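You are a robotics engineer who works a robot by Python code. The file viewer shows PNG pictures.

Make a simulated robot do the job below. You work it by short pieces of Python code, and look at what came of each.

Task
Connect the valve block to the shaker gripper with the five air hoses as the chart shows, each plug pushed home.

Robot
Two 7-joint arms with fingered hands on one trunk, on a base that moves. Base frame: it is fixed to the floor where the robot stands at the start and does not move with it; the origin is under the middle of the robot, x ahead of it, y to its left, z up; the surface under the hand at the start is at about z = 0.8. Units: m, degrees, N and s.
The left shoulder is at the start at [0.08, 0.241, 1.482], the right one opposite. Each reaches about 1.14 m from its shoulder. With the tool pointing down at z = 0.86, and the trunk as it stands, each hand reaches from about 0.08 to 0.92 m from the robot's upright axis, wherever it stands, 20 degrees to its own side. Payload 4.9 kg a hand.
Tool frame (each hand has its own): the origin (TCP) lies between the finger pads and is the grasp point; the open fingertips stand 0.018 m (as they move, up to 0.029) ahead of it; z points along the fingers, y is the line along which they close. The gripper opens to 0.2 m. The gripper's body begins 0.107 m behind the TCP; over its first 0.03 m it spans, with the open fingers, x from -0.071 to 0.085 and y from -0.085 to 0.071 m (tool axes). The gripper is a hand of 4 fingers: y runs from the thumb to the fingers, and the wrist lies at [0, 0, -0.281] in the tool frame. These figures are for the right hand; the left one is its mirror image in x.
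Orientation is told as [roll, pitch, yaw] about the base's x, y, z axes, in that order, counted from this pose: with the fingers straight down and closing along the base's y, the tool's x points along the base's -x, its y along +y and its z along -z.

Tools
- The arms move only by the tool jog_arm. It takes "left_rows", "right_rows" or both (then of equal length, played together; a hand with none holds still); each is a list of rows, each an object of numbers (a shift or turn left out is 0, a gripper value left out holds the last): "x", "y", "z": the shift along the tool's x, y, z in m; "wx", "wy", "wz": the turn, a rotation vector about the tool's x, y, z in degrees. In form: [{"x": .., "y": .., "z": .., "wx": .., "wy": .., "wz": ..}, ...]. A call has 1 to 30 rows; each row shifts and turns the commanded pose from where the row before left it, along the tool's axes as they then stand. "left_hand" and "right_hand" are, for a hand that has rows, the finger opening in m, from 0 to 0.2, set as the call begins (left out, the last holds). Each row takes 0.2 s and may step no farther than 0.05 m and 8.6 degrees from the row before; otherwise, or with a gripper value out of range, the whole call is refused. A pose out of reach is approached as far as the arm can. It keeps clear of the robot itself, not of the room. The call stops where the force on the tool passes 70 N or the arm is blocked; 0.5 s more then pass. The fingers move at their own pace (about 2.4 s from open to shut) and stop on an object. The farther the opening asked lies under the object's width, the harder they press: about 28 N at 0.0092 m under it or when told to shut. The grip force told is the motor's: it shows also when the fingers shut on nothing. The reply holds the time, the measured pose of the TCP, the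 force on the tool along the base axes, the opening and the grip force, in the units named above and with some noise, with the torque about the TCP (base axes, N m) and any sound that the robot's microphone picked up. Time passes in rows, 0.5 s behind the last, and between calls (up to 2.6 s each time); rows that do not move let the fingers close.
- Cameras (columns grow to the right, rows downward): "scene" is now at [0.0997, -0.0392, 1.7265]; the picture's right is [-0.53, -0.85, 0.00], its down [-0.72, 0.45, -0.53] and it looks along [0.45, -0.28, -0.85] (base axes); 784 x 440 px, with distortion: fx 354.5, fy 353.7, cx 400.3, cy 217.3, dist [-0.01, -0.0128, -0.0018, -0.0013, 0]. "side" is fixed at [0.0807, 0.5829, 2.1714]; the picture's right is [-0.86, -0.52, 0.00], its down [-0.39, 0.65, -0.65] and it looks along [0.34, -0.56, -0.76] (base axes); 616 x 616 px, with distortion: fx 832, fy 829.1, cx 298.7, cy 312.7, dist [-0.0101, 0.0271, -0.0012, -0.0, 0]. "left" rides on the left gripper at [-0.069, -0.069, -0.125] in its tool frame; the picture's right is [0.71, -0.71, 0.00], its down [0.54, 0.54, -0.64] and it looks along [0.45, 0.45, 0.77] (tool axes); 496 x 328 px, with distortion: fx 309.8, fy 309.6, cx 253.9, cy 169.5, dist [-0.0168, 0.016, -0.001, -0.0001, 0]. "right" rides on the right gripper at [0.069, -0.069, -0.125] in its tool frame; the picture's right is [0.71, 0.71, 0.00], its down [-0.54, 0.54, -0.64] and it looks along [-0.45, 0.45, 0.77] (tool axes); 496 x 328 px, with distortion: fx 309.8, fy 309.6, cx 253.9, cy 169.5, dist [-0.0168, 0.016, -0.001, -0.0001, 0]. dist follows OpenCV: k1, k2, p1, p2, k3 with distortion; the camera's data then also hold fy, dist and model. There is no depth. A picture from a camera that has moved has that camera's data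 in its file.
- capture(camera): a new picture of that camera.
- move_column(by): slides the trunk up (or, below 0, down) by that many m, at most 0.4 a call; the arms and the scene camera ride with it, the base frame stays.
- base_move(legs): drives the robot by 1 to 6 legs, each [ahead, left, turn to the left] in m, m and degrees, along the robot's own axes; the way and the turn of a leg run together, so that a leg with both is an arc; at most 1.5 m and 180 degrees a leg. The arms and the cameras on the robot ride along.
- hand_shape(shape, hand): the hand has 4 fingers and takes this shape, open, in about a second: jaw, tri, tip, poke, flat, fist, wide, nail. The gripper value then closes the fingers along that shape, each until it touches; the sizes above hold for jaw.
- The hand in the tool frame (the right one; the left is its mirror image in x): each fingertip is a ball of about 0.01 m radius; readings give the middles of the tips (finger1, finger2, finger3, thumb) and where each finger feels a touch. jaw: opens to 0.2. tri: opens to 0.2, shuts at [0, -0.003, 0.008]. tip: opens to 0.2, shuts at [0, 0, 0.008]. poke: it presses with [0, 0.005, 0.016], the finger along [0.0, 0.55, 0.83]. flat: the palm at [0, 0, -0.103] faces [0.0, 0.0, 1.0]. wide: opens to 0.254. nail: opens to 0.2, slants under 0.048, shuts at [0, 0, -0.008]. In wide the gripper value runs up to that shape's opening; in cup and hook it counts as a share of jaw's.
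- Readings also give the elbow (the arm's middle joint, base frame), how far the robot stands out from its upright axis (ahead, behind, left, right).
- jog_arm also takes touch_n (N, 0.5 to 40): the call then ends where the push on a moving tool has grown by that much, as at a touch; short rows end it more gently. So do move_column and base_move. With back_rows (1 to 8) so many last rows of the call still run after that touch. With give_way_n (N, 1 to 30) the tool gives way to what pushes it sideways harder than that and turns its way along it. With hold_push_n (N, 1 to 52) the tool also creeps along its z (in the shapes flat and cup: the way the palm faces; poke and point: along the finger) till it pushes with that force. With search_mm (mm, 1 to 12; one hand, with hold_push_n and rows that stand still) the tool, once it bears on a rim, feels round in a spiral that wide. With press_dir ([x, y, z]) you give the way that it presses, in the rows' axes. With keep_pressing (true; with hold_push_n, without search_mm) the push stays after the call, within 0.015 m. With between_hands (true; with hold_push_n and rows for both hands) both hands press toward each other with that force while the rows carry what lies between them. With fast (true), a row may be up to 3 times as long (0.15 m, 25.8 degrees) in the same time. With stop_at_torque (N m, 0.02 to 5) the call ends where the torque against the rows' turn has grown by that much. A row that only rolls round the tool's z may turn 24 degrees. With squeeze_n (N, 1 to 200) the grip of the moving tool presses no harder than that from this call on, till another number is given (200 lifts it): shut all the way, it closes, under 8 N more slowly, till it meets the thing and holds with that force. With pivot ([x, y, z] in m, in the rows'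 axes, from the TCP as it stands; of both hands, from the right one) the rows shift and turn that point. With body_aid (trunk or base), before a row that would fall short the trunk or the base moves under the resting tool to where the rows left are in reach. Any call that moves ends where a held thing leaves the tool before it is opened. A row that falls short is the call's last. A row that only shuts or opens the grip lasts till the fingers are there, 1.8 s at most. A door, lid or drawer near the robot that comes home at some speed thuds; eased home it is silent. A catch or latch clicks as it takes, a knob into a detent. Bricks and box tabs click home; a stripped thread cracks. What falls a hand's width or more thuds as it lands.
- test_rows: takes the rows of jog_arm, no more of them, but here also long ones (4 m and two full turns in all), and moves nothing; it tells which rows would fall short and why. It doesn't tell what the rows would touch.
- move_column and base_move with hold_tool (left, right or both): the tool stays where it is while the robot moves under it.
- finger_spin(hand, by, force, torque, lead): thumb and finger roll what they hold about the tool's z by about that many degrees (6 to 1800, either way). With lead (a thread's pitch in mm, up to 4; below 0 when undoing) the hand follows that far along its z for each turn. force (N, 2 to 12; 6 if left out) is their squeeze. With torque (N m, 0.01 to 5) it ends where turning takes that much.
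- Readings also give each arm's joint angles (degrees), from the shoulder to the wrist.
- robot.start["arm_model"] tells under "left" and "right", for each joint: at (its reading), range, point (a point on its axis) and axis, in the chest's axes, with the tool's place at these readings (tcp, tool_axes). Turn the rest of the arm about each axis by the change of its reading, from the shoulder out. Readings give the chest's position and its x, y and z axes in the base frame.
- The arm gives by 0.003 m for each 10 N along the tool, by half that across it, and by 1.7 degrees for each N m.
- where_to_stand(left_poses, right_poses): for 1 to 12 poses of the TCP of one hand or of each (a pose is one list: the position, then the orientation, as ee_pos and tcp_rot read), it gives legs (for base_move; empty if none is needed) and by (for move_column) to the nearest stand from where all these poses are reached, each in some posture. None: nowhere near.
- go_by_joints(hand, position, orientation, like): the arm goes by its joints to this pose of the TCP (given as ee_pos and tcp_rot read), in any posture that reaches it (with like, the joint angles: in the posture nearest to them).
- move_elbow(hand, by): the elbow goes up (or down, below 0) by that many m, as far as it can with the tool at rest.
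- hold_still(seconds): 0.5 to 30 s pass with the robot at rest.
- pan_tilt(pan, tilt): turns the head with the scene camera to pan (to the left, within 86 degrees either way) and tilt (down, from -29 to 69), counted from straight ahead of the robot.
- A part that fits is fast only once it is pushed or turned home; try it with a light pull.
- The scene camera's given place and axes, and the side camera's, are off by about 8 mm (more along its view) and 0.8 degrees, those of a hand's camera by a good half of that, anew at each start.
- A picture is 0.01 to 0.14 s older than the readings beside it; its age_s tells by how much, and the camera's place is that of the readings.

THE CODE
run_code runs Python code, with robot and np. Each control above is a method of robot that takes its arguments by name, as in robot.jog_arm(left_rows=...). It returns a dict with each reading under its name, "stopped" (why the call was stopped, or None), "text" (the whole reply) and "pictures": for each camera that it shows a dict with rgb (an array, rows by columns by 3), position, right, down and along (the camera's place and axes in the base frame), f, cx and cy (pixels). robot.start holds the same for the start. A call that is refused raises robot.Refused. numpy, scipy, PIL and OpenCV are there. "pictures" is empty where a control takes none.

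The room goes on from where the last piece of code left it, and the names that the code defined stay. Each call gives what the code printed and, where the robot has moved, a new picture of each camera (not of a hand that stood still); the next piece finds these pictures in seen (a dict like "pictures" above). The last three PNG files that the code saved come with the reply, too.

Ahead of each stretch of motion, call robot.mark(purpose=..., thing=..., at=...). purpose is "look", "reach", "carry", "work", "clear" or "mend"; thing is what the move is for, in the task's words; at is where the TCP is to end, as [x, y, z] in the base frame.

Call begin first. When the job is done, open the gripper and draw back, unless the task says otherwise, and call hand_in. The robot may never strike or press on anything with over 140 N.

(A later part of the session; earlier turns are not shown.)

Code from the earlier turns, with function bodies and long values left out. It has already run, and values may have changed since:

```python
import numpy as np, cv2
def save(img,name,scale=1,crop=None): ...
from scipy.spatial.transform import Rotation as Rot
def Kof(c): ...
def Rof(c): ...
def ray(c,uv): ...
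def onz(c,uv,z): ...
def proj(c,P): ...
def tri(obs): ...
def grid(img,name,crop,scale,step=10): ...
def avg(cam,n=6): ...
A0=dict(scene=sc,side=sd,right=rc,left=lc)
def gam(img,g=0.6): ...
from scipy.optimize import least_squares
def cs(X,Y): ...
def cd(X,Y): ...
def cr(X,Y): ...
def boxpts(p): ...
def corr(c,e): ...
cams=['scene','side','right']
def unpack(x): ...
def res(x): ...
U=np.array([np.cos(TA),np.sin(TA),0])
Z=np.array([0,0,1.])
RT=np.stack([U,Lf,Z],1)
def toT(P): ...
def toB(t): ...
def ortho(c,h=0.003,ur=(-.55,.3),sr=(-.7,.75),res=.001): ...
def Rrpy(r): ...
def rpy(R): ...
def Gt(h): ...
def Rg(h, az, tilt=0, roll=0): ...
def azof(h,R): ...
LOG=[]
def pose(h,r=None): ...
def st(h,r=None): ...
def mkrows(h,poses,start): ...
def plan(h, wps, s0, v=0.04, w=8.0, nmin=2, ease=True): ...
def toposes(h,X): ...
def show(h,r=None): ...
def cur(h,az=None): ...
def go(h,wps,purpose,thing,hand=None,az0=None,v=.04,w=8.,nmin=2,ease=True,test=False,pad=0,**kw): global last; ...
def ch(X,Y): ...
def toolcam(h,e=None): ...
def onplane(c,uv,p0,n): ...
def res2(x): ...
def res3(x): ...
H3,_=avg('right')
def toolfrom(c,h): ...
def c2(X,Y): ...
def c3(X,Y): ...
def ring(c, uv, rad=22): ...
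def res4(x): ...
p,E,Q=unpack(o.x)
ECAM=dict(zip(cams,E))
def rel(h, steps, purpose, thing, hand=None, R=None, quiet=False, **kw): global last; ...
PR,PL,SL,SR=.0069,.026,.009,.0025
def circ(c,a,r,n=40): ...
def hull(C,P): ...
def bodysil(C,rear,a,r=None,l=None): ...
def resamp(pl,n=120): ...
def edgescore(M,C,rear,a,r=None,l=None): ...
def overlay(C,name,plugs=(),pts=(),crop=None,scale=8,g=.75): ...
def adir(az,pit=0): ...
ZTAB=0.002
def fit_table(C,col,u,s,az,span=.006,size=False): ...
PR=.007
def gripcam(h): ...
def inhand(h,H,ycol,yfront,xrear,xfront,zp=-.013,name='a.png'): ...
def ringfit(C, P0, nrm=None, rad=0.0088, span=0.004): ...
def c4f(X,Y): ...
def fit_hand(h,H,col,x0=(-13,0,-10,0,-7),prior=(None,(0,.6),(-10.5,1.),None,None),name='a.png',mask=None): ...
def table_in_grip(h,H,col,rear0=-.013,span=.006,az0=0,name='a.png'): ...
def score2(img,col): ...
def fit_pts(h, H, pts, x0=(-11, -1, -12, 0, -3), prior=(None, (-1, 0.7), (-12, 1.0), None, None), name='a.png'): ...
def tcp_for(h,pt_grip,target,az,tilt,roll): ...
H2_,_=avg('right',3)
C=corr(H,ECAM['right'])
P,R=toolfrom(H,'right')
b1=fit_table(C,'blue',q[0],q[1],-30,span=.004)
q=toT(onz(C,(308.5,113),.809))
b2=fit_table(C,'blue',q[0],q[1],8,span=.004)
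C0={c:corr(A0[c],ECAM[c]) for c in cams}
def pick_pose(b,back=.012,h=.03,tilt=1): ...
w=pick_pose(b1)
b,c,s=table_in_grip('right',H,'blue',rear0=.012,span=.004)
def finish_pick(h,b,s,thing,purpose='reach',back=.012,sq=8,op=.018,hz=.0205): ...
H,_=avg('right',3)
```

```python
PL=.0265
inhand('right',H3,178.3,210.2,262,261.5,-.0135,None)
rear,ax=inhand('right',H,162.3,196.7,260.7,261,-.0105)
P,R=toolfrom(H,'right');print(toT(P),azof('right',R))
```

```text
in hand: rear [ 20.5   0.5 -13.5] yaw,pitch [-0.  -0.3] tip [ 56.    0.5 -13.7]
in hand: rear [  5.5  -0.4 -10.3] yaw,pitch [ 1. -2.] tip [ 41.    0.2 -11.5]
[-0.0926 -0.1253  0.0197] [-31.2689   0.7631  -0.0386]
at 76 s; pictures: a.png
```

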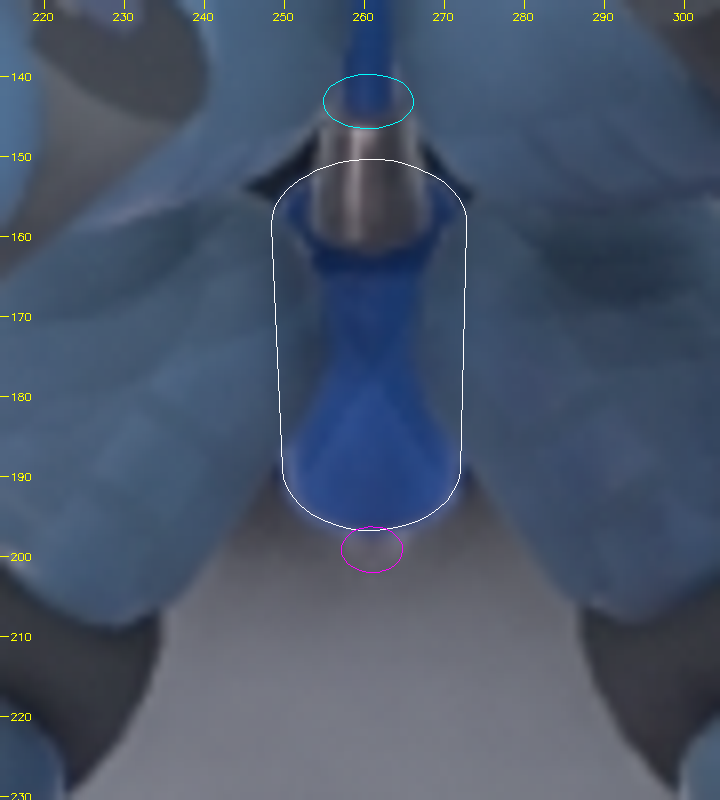

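```python
r=go('right',[[-.096,-.135,.04,-29,2],[-.125,-.21,.05,-15,5],[-.115,-.3,.055,-3,9],[-.0605,-.3457,.055,0,12]],'carry','blue hose plug to LID DOWN',v=.025,w=5)
H,_=avg('right',3);C=corr(H,ECAM['right']);g=ringfit(C,Q['g4'])
P,R=toolfrom(H,'right');print(toT(P),azof('right',R))
grid(gam(H['rgb'],.7),'a.png',(225,135,300,230),11)
```

```text
right T [-0.059  -0.345   0.0557  0.0097 11.7879  0.0081] F(T) [ 0.6  1.3 -0.9] M [ 0.02 -0.05 -0.01] open 0.0226 grip 8.0
  j [84.9, 81.3, -128.1, 78.3, 82.2, -39.9, -21.7] elbow [-0.438 -0.413  0.589] stopped None t 80.5
  tips(grip frame, mm) [[-7.4, 7.2, -2.6], [9.2, 12.4, -4.8], [8.4, -13.2, -5.1], [-10.1, -9.8, -4.7]]
   right_touch [None, [-0.002, 0.012, 0.0126], [-0.0113, 0.0021, 0.0134], None]
   right joints allow a turn about the tool's z of [230.0, -150.0]
ring [-0.0018 -0.346   0.0503] r 9.21 px [262. 209.] score 0.196
[-0.0601 -0.3471  0.0552] [-0.0258 11.8875 -0.0125]
at 80 s; pictures: scene, right, side, a.png
```

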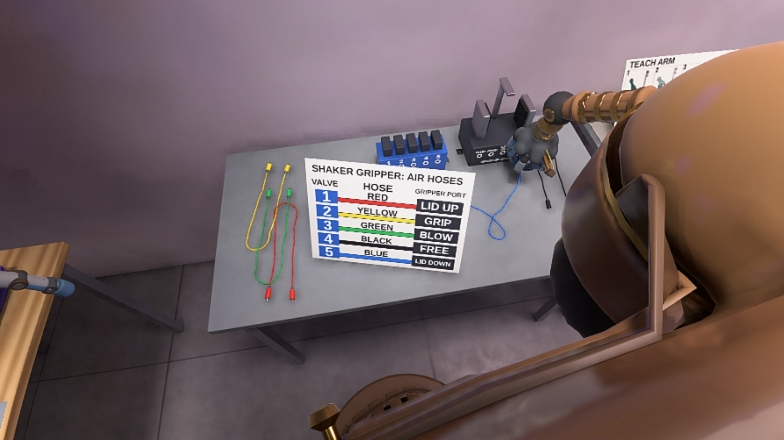

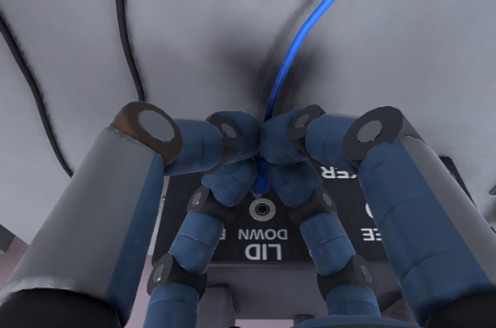

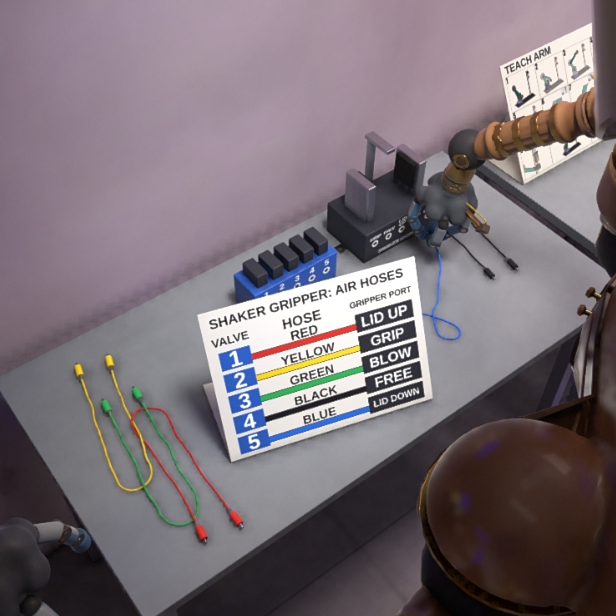

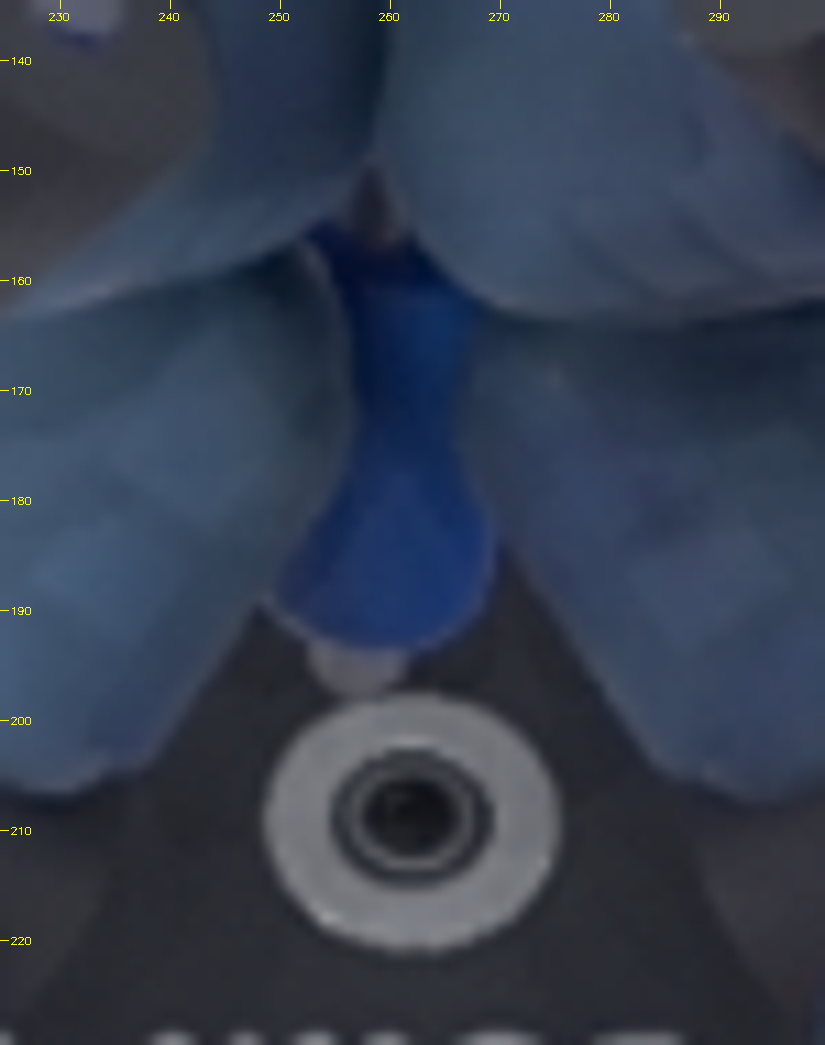

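```python
rear,ax=inhand('right',H,158.3,193.4,261,258.3,-.0125,None)
r=rel('right',[[.005,.0008,0,1.2],[.006,.0008,0,1.3],[.003,0,0]],'work','blue hose plug into LID DOWN')
H,_=avg('right',3);C=corr(H,ECAM['right']);g=ringfit(C,Q['g4'])
P,R=toolfrom(H,'right');print(toT(P),azof('right',R),'tip',toT(P+R@Gt('right')@np.array([.0395,-.0023,-.0135])))
grid(gam(H['rgb'],.6),'a.png',(225,135,300,230),11)
```

```text
in hand: rear [  4.4  -0.3 -12.4] yaw,pitch [-3.  -0.9] tip [ 39.8  -2.1 -12.9]
right T [-0.046  -0.3438  0.0544  2.2801 11.648   0.1541] F(T) [-0.3  0.2 -0.2] M [ 0.01  0.01 -0.03] open 0.0226 grip 8.5
  j [83.6, 80.4, -126.8, 75.4, 84.4, -40.7, -26.7] elbow [-0.429 -0.405  0.585] stopped None t 81.3
  tips(grip frame, mm) [[-7.4, 7.2, -2.6], [9.2, 12.4, -4.8], [8.4, -13.2, -5.1], [-10.1, -9.8, -4.7]]
   right_touch [None, [-0.0019, 0.0123, 0.0132], [-0.0104, 0.0024, 0.0142], None]
   right joints allow a turn about the tool's z of [230.0, -140.0]
ring [-0.0018 -0.3439  0.0497] r 9.08 px [256.5 199.1] score 0.052
[-0.0471 -0.343   0.0543] [ 2.2226 11.8487  0.0913] tip [-0.0056 -0.3437  0.0492]
at 81 s; pictures: scene, right, side, a.png
```

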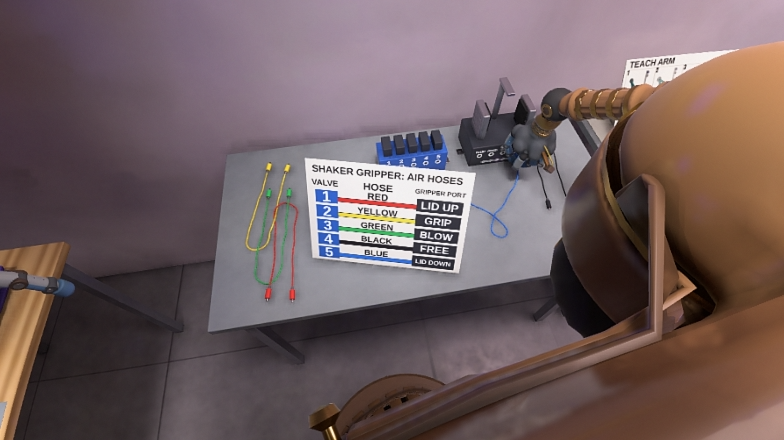

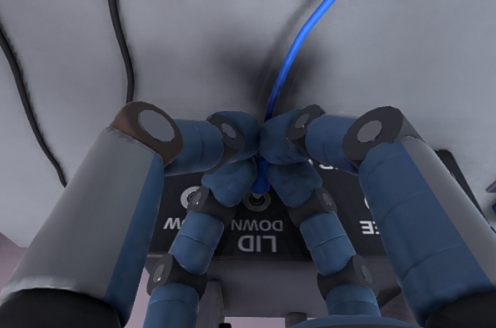

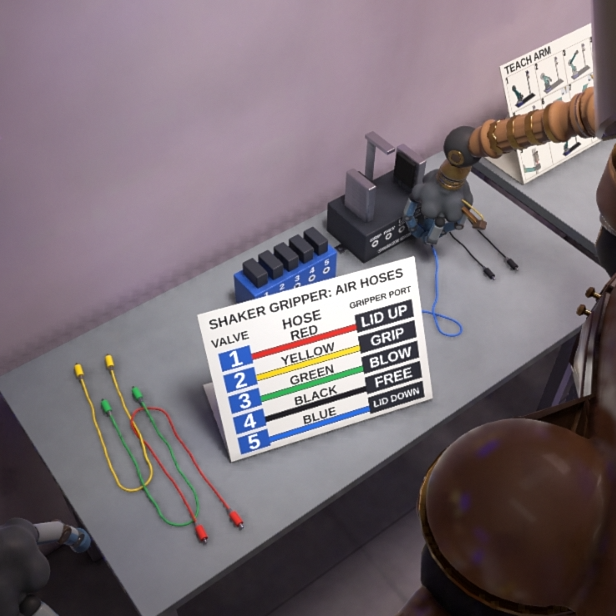

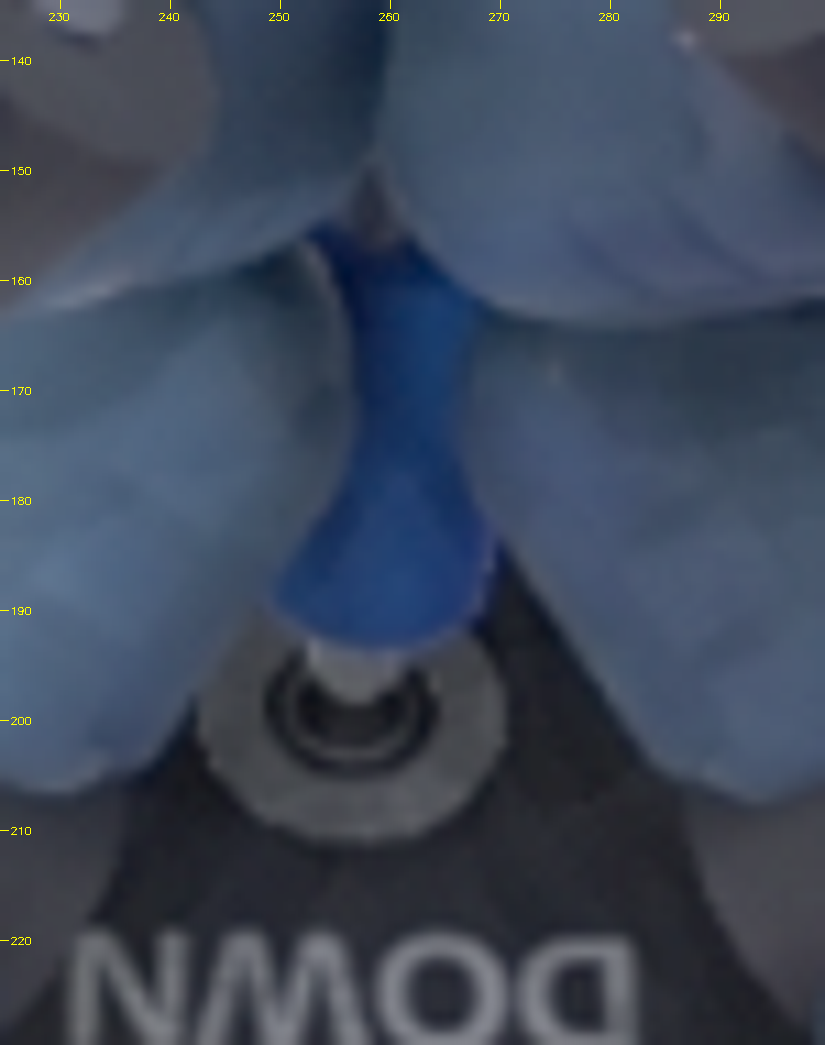

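```python
r=rel('right',[[.0015,0,.0003],[.0015,0,.0002],[.001,0,0],[.001,0,0],[0,0,0],[0,0,0]],'work','blue hose plug into LID DOWN')
H,_=avg('right',3);C=corr(H,ECAM['right']);g=ringfit(C,Q['g4'],span=.003)
P,R=toolfrom(H,'right');print(toT(P),azof('right',R),'tip',toT(P+R@Gt('right')@np.array([.0395,-.0023,-.0135])))
grid(gam(H['rgb'],.55),'a.png',(225,135,300,230),11)
```

```text
right T [-0.0427 -0.344   0.0542  2.3097 11.7879  0.0081] F(T) [-2.6  0.6  0. ] M [0.   0.02 0.01] open 0.0225 grip 7.8
  j [83.2, 80.2, -126.5, 74.8, 84.7, -41.0, -27.2] elbow [-0.427 -0.403  0.584] stopped None t 82.6
  tips(grip frame, mm) [[-7.4, 7.2, -2.6], [7.9, 12.4, -5.0], [8.1, -12.1, -4.5], [-10.1, -9.8, -4.7]]
   right_mean force [-1.84, 0.82, -0.89]
   right_touch [None, [-0.0006, 0.0107, 0.0128], [-0.0104, -0.0003, 0.0125], None]
   right joints allow a turn about the tool's z of [200.0, -140.0]
ring [-0.0018 -0.345   0.0513] r 8.98 px [257.4 194.9] score 0.041
[-0.0419 -0.3444  0.0559] [ 2.2897 11.7825  0.0134] tip [-0.0004 -0.3451  0.0507]
at 83 s; pictures: scene, right, side, a.png
```

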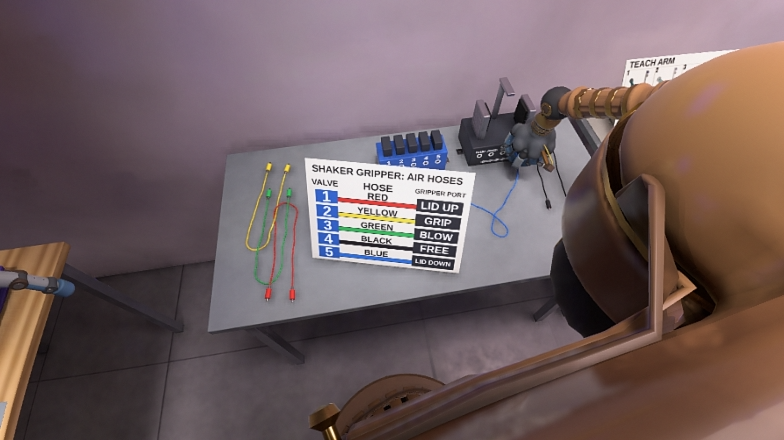

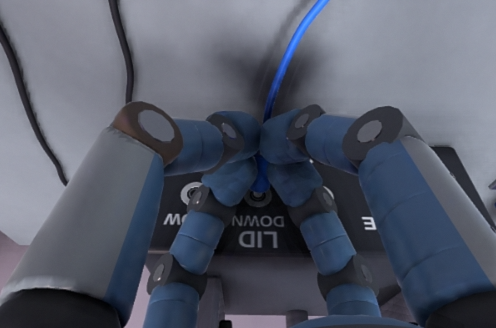

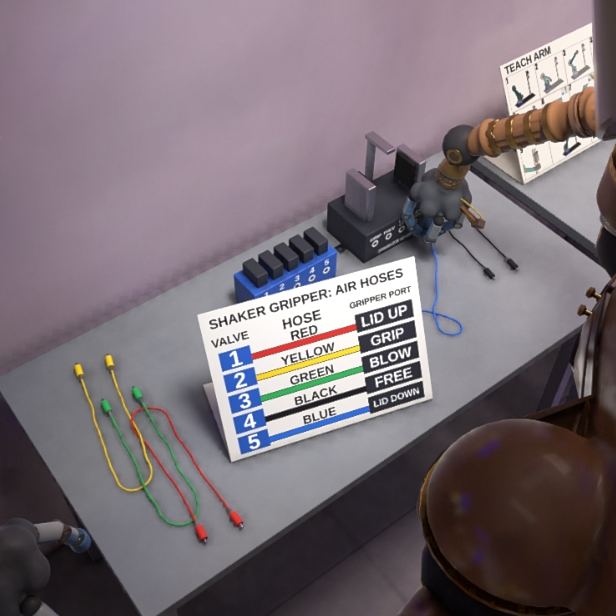

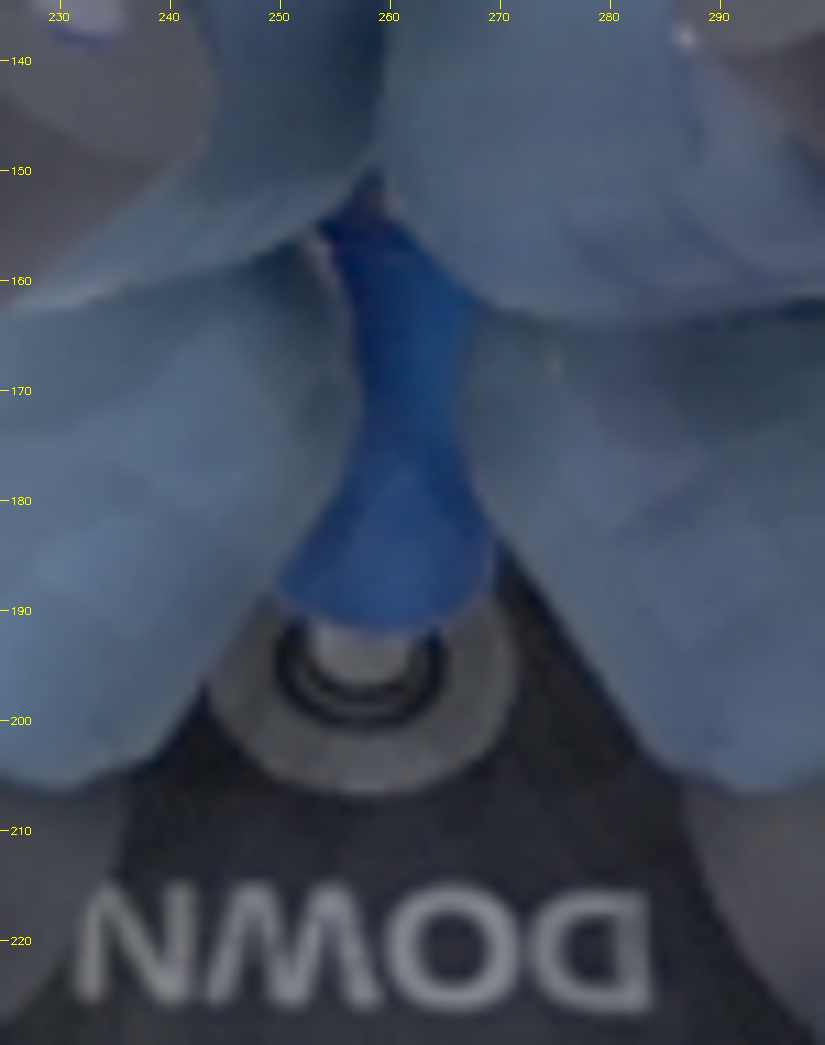

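```python
def swing(h,piv,d,dtilt,n,purpose,thing,daz=0,droll=0,pad=2,**kw):
    # move the grip-frame point piv by d (table frame) while the tool turns about it
    s=st(h);Rm=lambda a:Rot.from_euler('ZYX',[a[0],-a[1],a[2]],degrees=True).as_matrix()
    p0=s[:3]+Rm(s[3:])@piv;X=[s]
    for k in range(1,n+1):
        a=s[3:]+np.array([daz,dtilt,droll])*k/n;X.append(np.r_[p0+np.array(d)*k/n-Rm(a)@piv,a])
    return rel(h,list(np.diff(X,axis=0))+[[0,0,0]]*pad,purpose,thing,**kw)
PIV=np.array([.009,0,-.013])
r=swing('right',PIV,[.0015,0,.006],10,5,'work','blue hose plug into LID DOWN')
def look(h,port,name='a.png',g=.55,crop=(225,135,300,230)):
    H,_=avg(h,4);C=corr(H,ECAM[h]);g_=ringfit(C,Q[port],span=.003);P,R=toolfrom(H,h);print(toT(P),azof(h,R))
    im=H['rgb'];sub=im[crop[1]:crop[3],crop[0]:crop[2]];k=min(3,230/np.percentile(sub,99))
    grid(gam(np.clip(im*k,0,255).astype('u1'),.8),name,crop,11);return H,g_,P,R
H,*_=look('right','g4')
```

```text
right T [-0.0406 -0.3454  0.0593  2.5459 21.7864 -0.1249] F(T) [-1.5 -1.5  0. ] M [ 0.01  0.08 -0.04] open 0.0226 grip 7.6
  j [88.2, 80.6, -128.4, 81.8, 71.1, -30.8, -16.4] elbow [-0.461 -0.426  0.585] stopped None t 84.1
  tips(grip frame, mm) [[-7.6, 8.2, -2.5], [8.8, 11.8, -5.2], [7.6, -13.4, -5.6], [-10.1, -9.8, -4.7]]
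   right_mean force [-1.83, 0.14, -0.09]
   right_touch [[0.0081, -0.0031, 0.0101], [-0.0016, 0.0105, 0.0143], [-0.0104, -0.0003, 0.0135], None]
   right joints allow a turn about the tool's z of [230.0, -170.0]
ring [-0.0018 -0.3466  0.0532] r 7.06 px [257.8 182. ] score 0.057
[-0.0403 -0.3464  0.0591] [ 2.6273 21.8282 -0.2313]
at 84 s; pictures: scene, right, side, a.png
```

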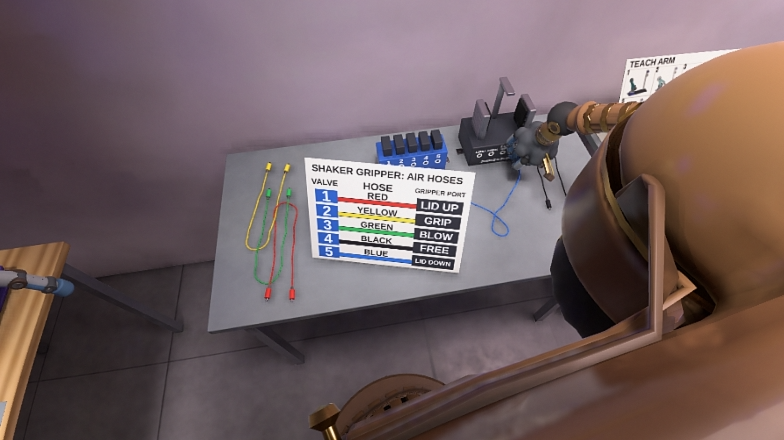

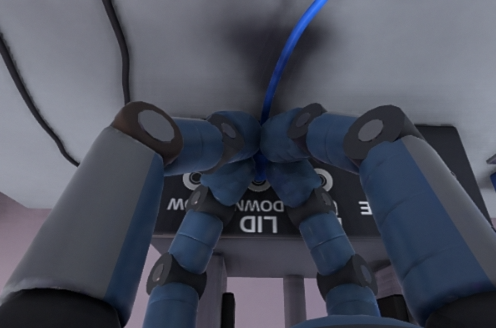

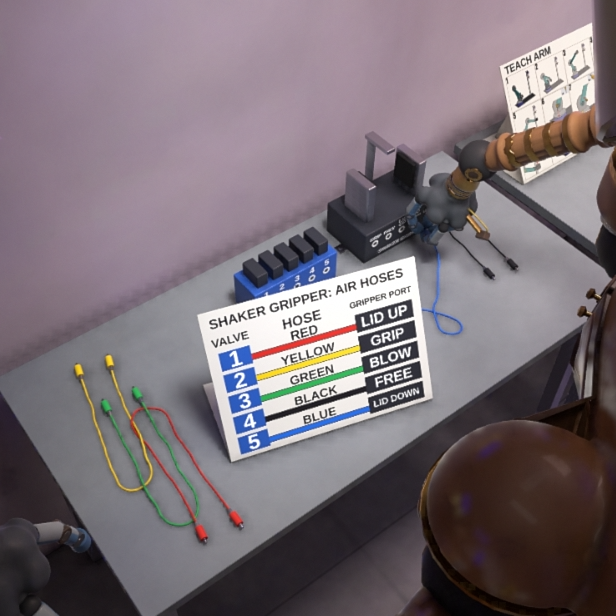

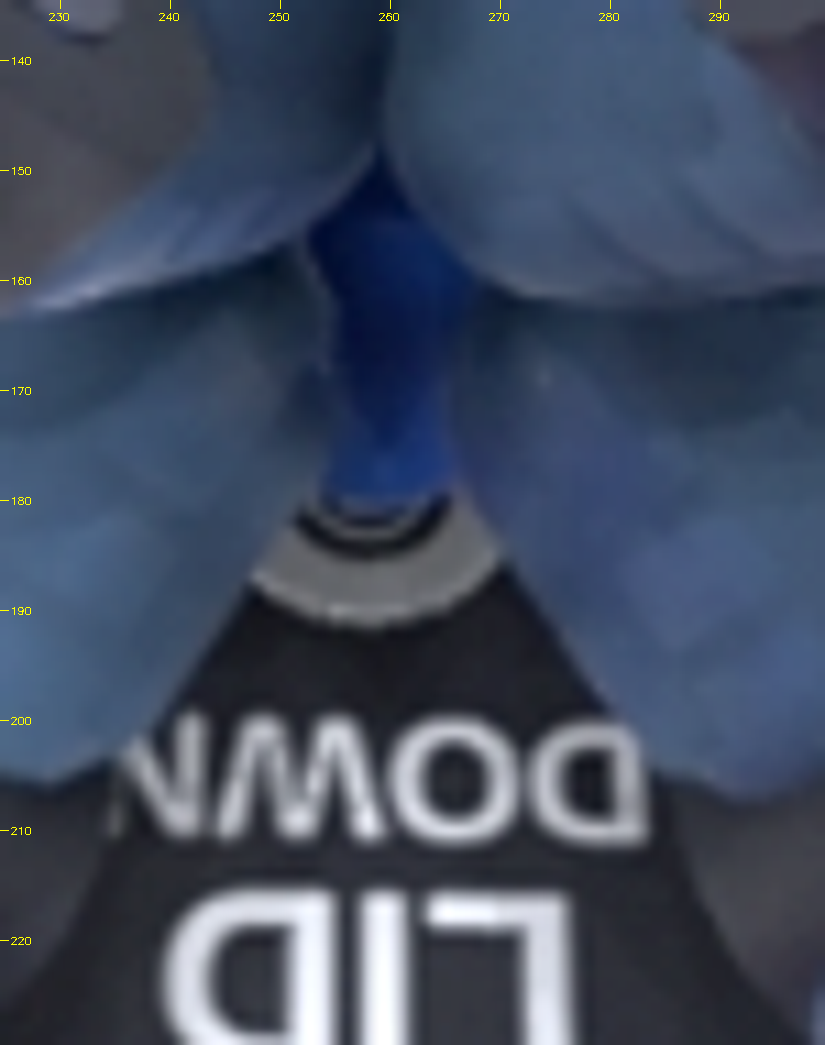

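```python
r=swing('right',PIV,[.002,0,.003],4,3,'work','blue hose plug into LID DOWN')
H,*_=look('right','g4')
```

```text
right T [-0.0393 -0.345   0.0622  2.666  25.8669 -0.1962] F(T) [ 0.5  0.6 -0.2] M [-0.01 -0.04  0.02] open 0.0184 grip 0.0
  j [90.4, 79.6, -128.2, 83.5, 63.8, -27.8, -11.6] elbow [-0.475 -0.426  0.578] stopped None t 85.6
  tips(grip frame, mm) [[-11.6, 11.0, -5.2], [10.0, 9.9, -6.1], [10.5, -10.5, -6.4], [-10.8, -11.5, -6.7]]
   right_mean force [0.15, -0.38, 0.35]
   right joints allow a turn about the tool's z of [230.0, -190.0]
ring [-0.0018 -0.3452  0.0537] r 6.7 px [259.  173.4] score 0.042
[-0.0391 -0.3458  0.0624] [ 2.5392 25.7992 -0.1285]
at 86 s; pictures: scene, right, side, a.png
```

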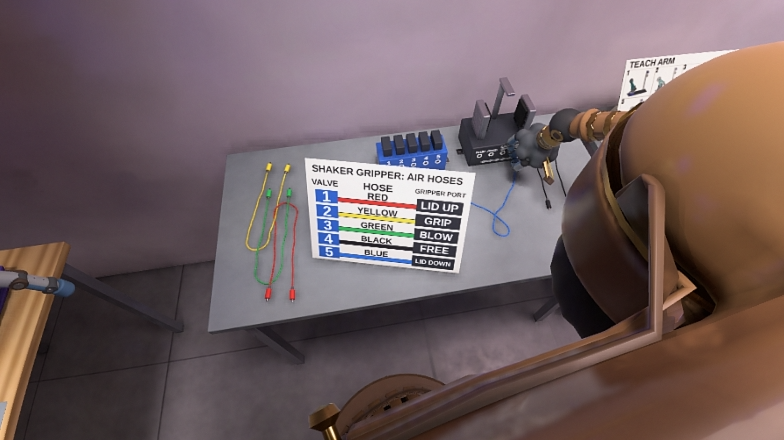

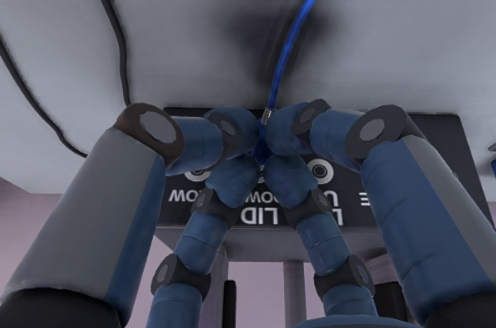

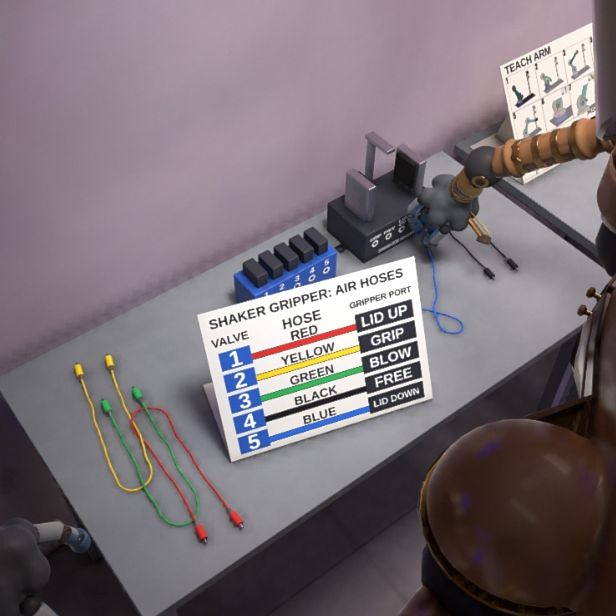

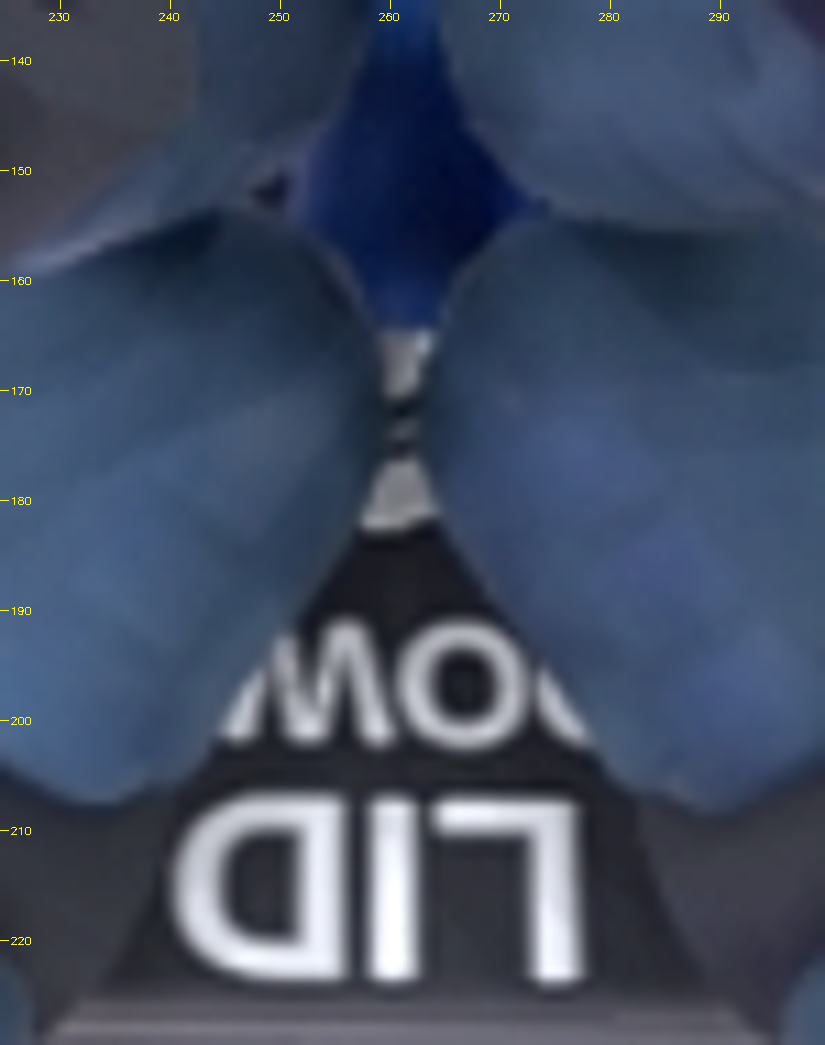

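```python
im=H['rgb'];grid(gam(im,.6),'a.png',(215,60,315,200),8)
s4,_=avg('side',3);c4,_=avg('scene',3)
grid(gam(s4['rgb']),'b.png',(385,180,475,290),10)
grid(gam(c4['rgb']),'c.png',(485,120,560,200),12)
print(LOG[-1]['text'])
```

```text
time_s: 85.6
left_ee_pos: [0.548, 0.4399, 1.202]
left_tcp_rot: [0.0, 0.0, -0.1]
left_force: [-0.1, -0.7, -0.3]
left_mean force: [-0.42, -0.11, -0.28]
left_moment: [0.02, 0.0, -0.01]
left_opening: 0.1997
left_gripper_force: 0.1
left_shape: tip
left_fingertips: [[-0.1442, 0.0004, -0.0122], [0.0001, 0.1096, 0.0075], [0.1447, -0.0005, -0.0138], [0.0003, -0.1096, 0.0081]]
left_joint angles: [79.5, 85.9, -87.6, 119.6, 87.6, -94.0, 130.0]
left_elbow: [0.2058, 0.6713, 1.4537]
right_ee_pos: [0.5458, -0.7621, 0.8622]
right_tcp_rot: [18.8, -18.1, -67.4]
right_force: [0.7, 0.4, -0.2]
right_mean force: [0.15, -0.38, 0.35]
right_moment: [-0.02, -0.03, 0.02]
right_opening: 0.0184
right_gripper_force: 0.0
right_shape: jaw
right_fingertips: [[0.016, -0.0004, 0.0052], [-0.0001, 0.0141, 0.0061], [-0.0148, 0.0, 0.0064], [-0.0005, -0.0158, 0.0067]]
right_joint angles: [90.4, 79.6, -128.2, 83.5, 63.8, -27.8, -11.6]
right_elbow: [0.1111, -0.6739, 1.3779]
right joints allow a turn about the tool's z of: [230.0, -190.0]
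trunk travel left (down, up): [-0.502, 0.338]
robot x, y, heading: [-0.0007, 0.0011, -0.1]
stands out: [0.707, 0.3, 0.753, 0.823]
chest position: [0.0047, -0.0015, 1.4846]
chest axes: [[1.0, 0.0001, -0.0028], [-0.0001, 1.0, 0.0007], [0.0028, -0.0007, 1.0]]
head pan, tilt: [-31.9, 57.7]
at 86 s; pictures: a.png, b.png, c.png
```

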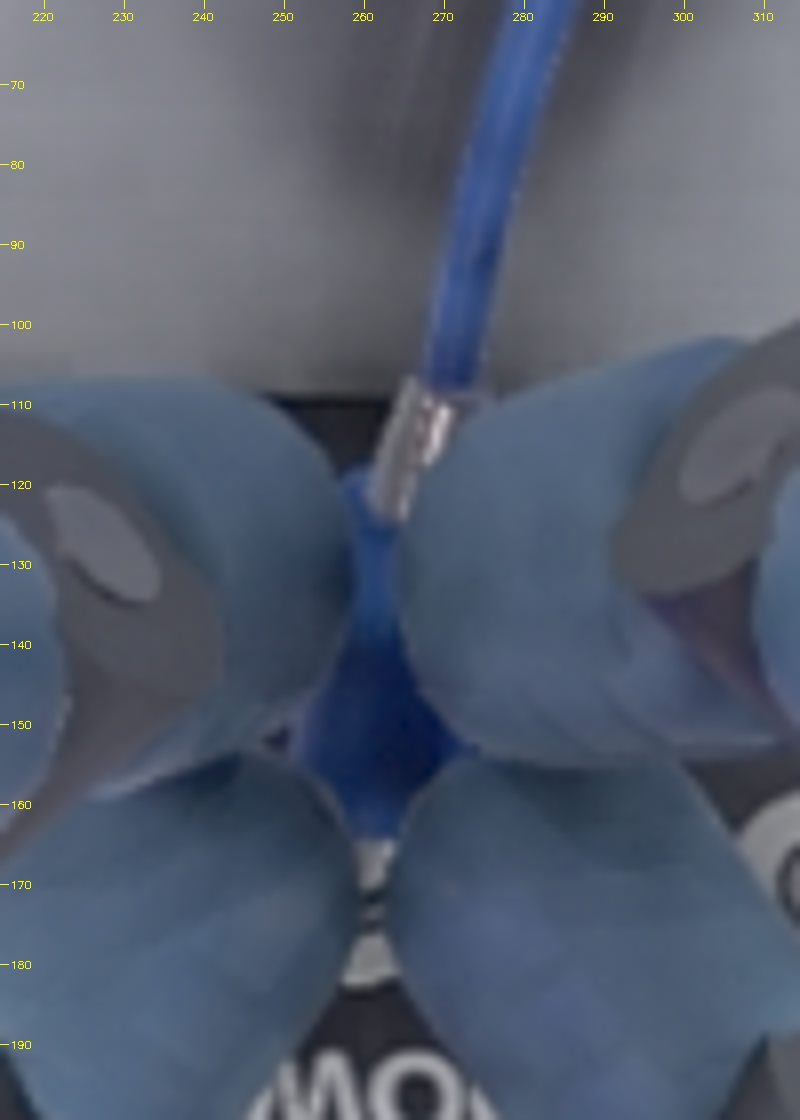

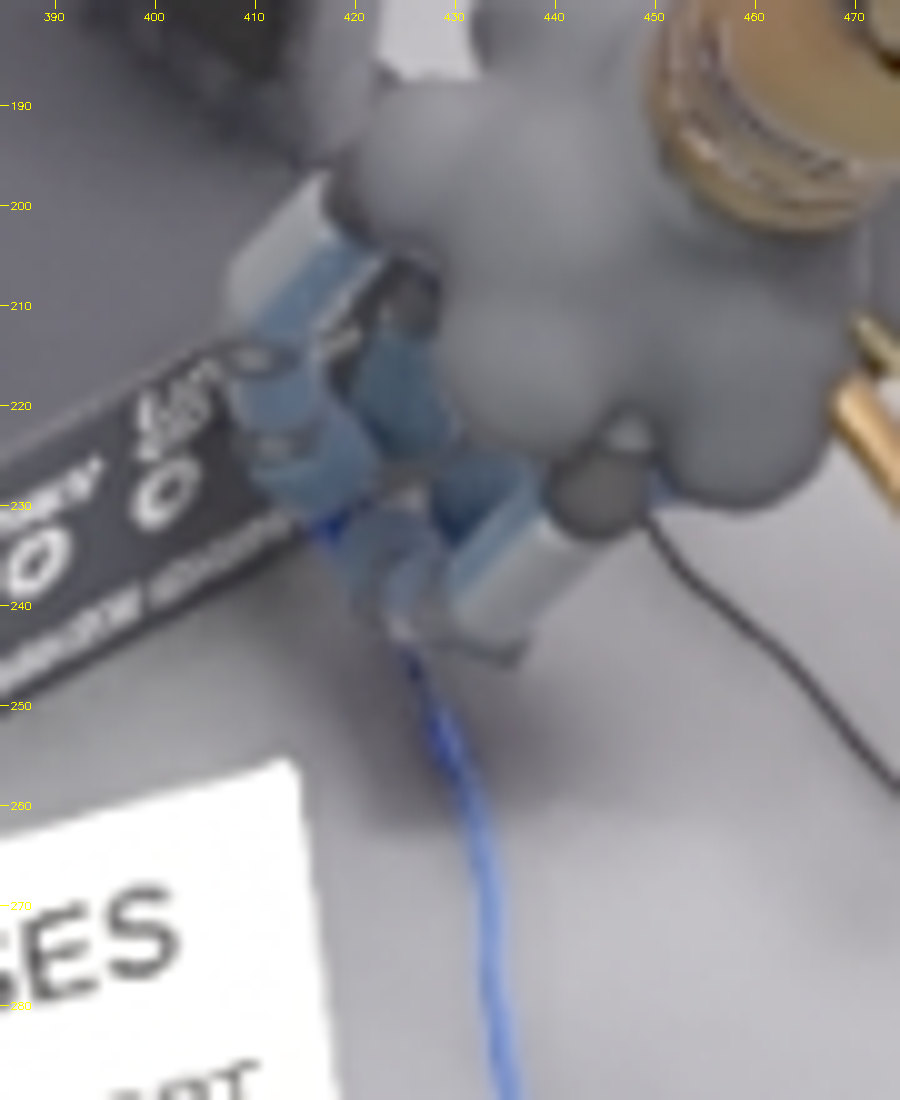

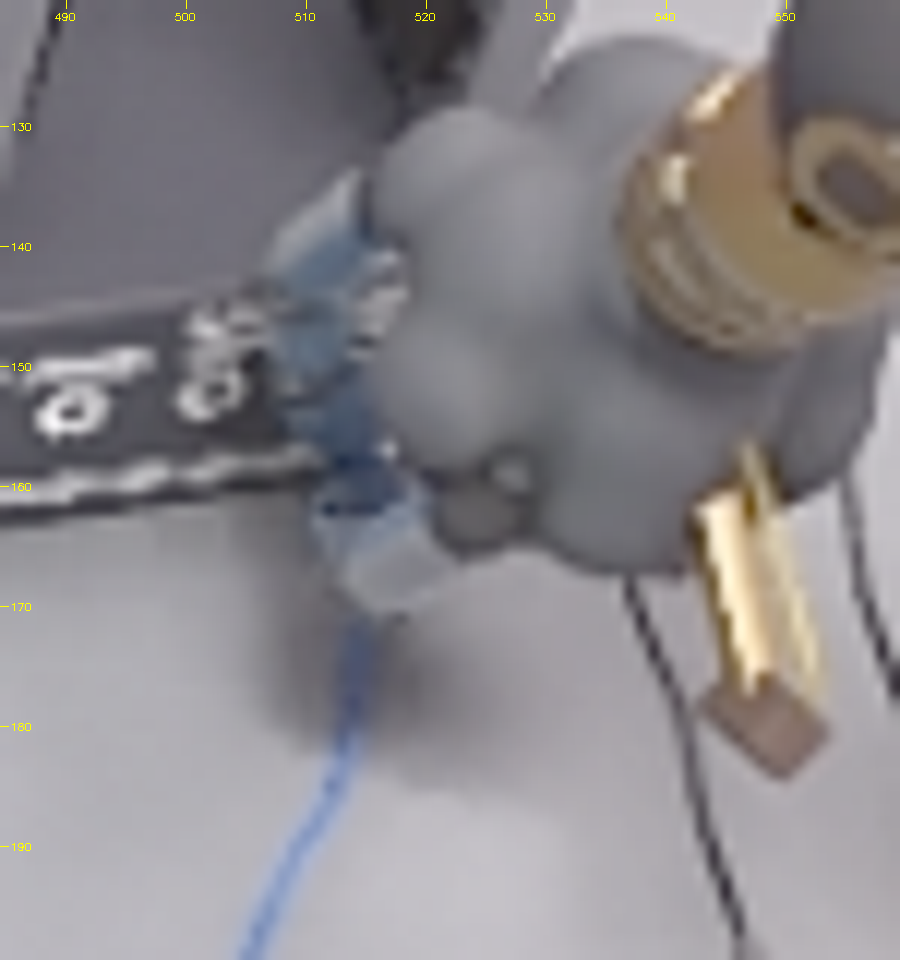

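```python
C=corr(H,ECAM['right']);P,R=toolfrom(H,'right');RG=R@Gt('right')
hole=onplane(C,(259.3,169.8),Q['g4'],U);print('hole',toT(hole))
def f(x):
    a=RT@adir(x[0],x[1]);tip=hole+U*x[2]/1e3+Z*x[3]/1e3;rear=tip-a*(PL+SL);up=np.cross(a,np.cross(Z,a));up/=np.linalg.norm(up)
    q=proj(C,[rear-a*.01,rear+up*.0046,rear+a*(PL-.0004)+up*(PR-.0004),rear+up*PR])
    return [q[0,0]-270.3,q[0,1]-107,q[1,1]-124.7,q[2,1]-164.5,q[3,1]-127,(x[2]-1)/1.,(x[3]+.5)/.5]
o_=least_squares(f,[-10,30,1,0]);x=o_.x;print(x,np.round(o_.fun,1))
a=RT@adir(x[0],x[1]);tip=hole+U*x[2]/1e3+Z*x[3]/1e3;rear=tip-a*(PL+SL)
print('rear T',toT(rear),'in grip',((rear-P)@RG*1e3).round(1),((tip-P)@RG*1e3).round(1))
overlay(C,'a.png',[(rear,a)],g=.6)
```

```text
hole [-0.0018 -0.345   0.0511]
[-6.5752 31.0819  1.2779 -0.3713] [ 0.  -0.7  0.6 -0.6  0.2  0.3  0.3]
rear T [-0.0307 -0.3416  0.0324] in grip [ -5.3   3.9 -30.8] [ 29.7  -0.9 -27.4]
at 86 s; pictures: a.png
```

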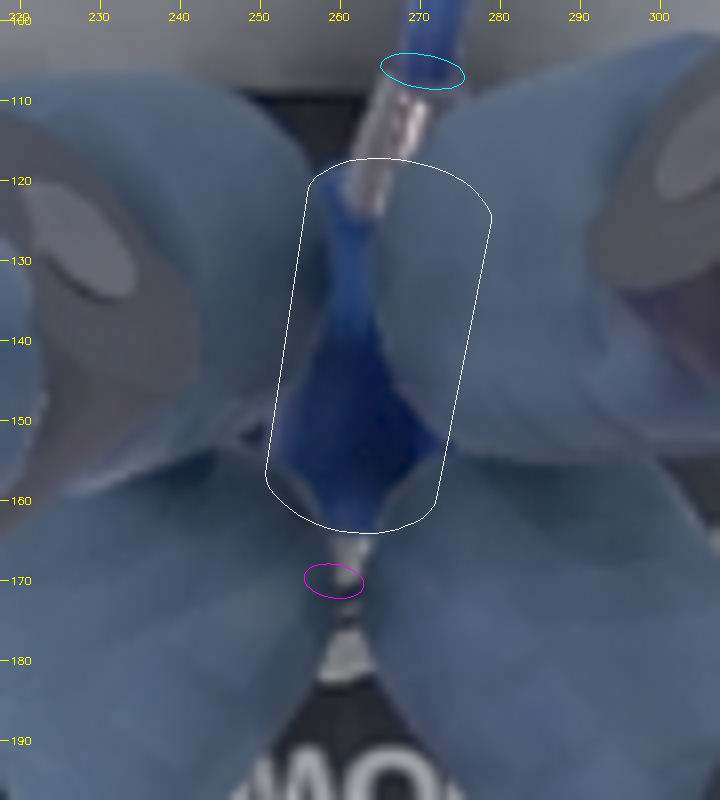

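```python
r=rel('right',[[-.002,.001,0,-1,1],[-.002,.002,0,-2,1],[0,.0013,-.004,-1.6,1],[0,0,-.008,0,1],[.001,0,-.008],[.001,0,-.0062]],'mend','blue hose plug',hand=.035,squeeze_n=5)
H,*_=look('right','g4',crop=(215,110,310,230))
C=corr(H,ECAM['right']);P,R=toolfrom(H,'right');RG=R@Gt('right')
print('in grip',((rear-P)@RG*1e3).round(1),((tip-P)@RG*1e3).round(1))
overlay(C,'b.png',[(rear,a)],g=.6)
```

```text
right T [-0.0414 -0.3402  0.0352 -2.3392 29.9967  0.1568] F(T) [0.2 0.1 1. ] M [-0.02 -0.02  0.  ] open 0.0347 grip 0.0
  j [94.1, 72.7, -125.0, 83.8, 48.0, -29.3, -0.9] elbow [-0.503 -0.423  0.529] stopped None t 87.3
  tips(grip frame, mm) [[-19.0, 19.4, -8.5], [19.8, 20.4, -8.7], [19.5, -19.5, -8.3], [-20.1, -19.7, -7.9]]
   right joints allow a turn about the tool's z of [230.0, -220.0]
ring [-0.0018 -0.3449  0.05  ] r 9.24 px [256.4 204.7] score 0.262
[-0.0421 -0.3406  0.0356] [-2.2348 29.9008  0.1197]
in grip [ 8.3 -0.6 -8.4] [43.7 -2.9 -7.7]
at 87 s; pictures: scene, right, side, a.png, b.png
```

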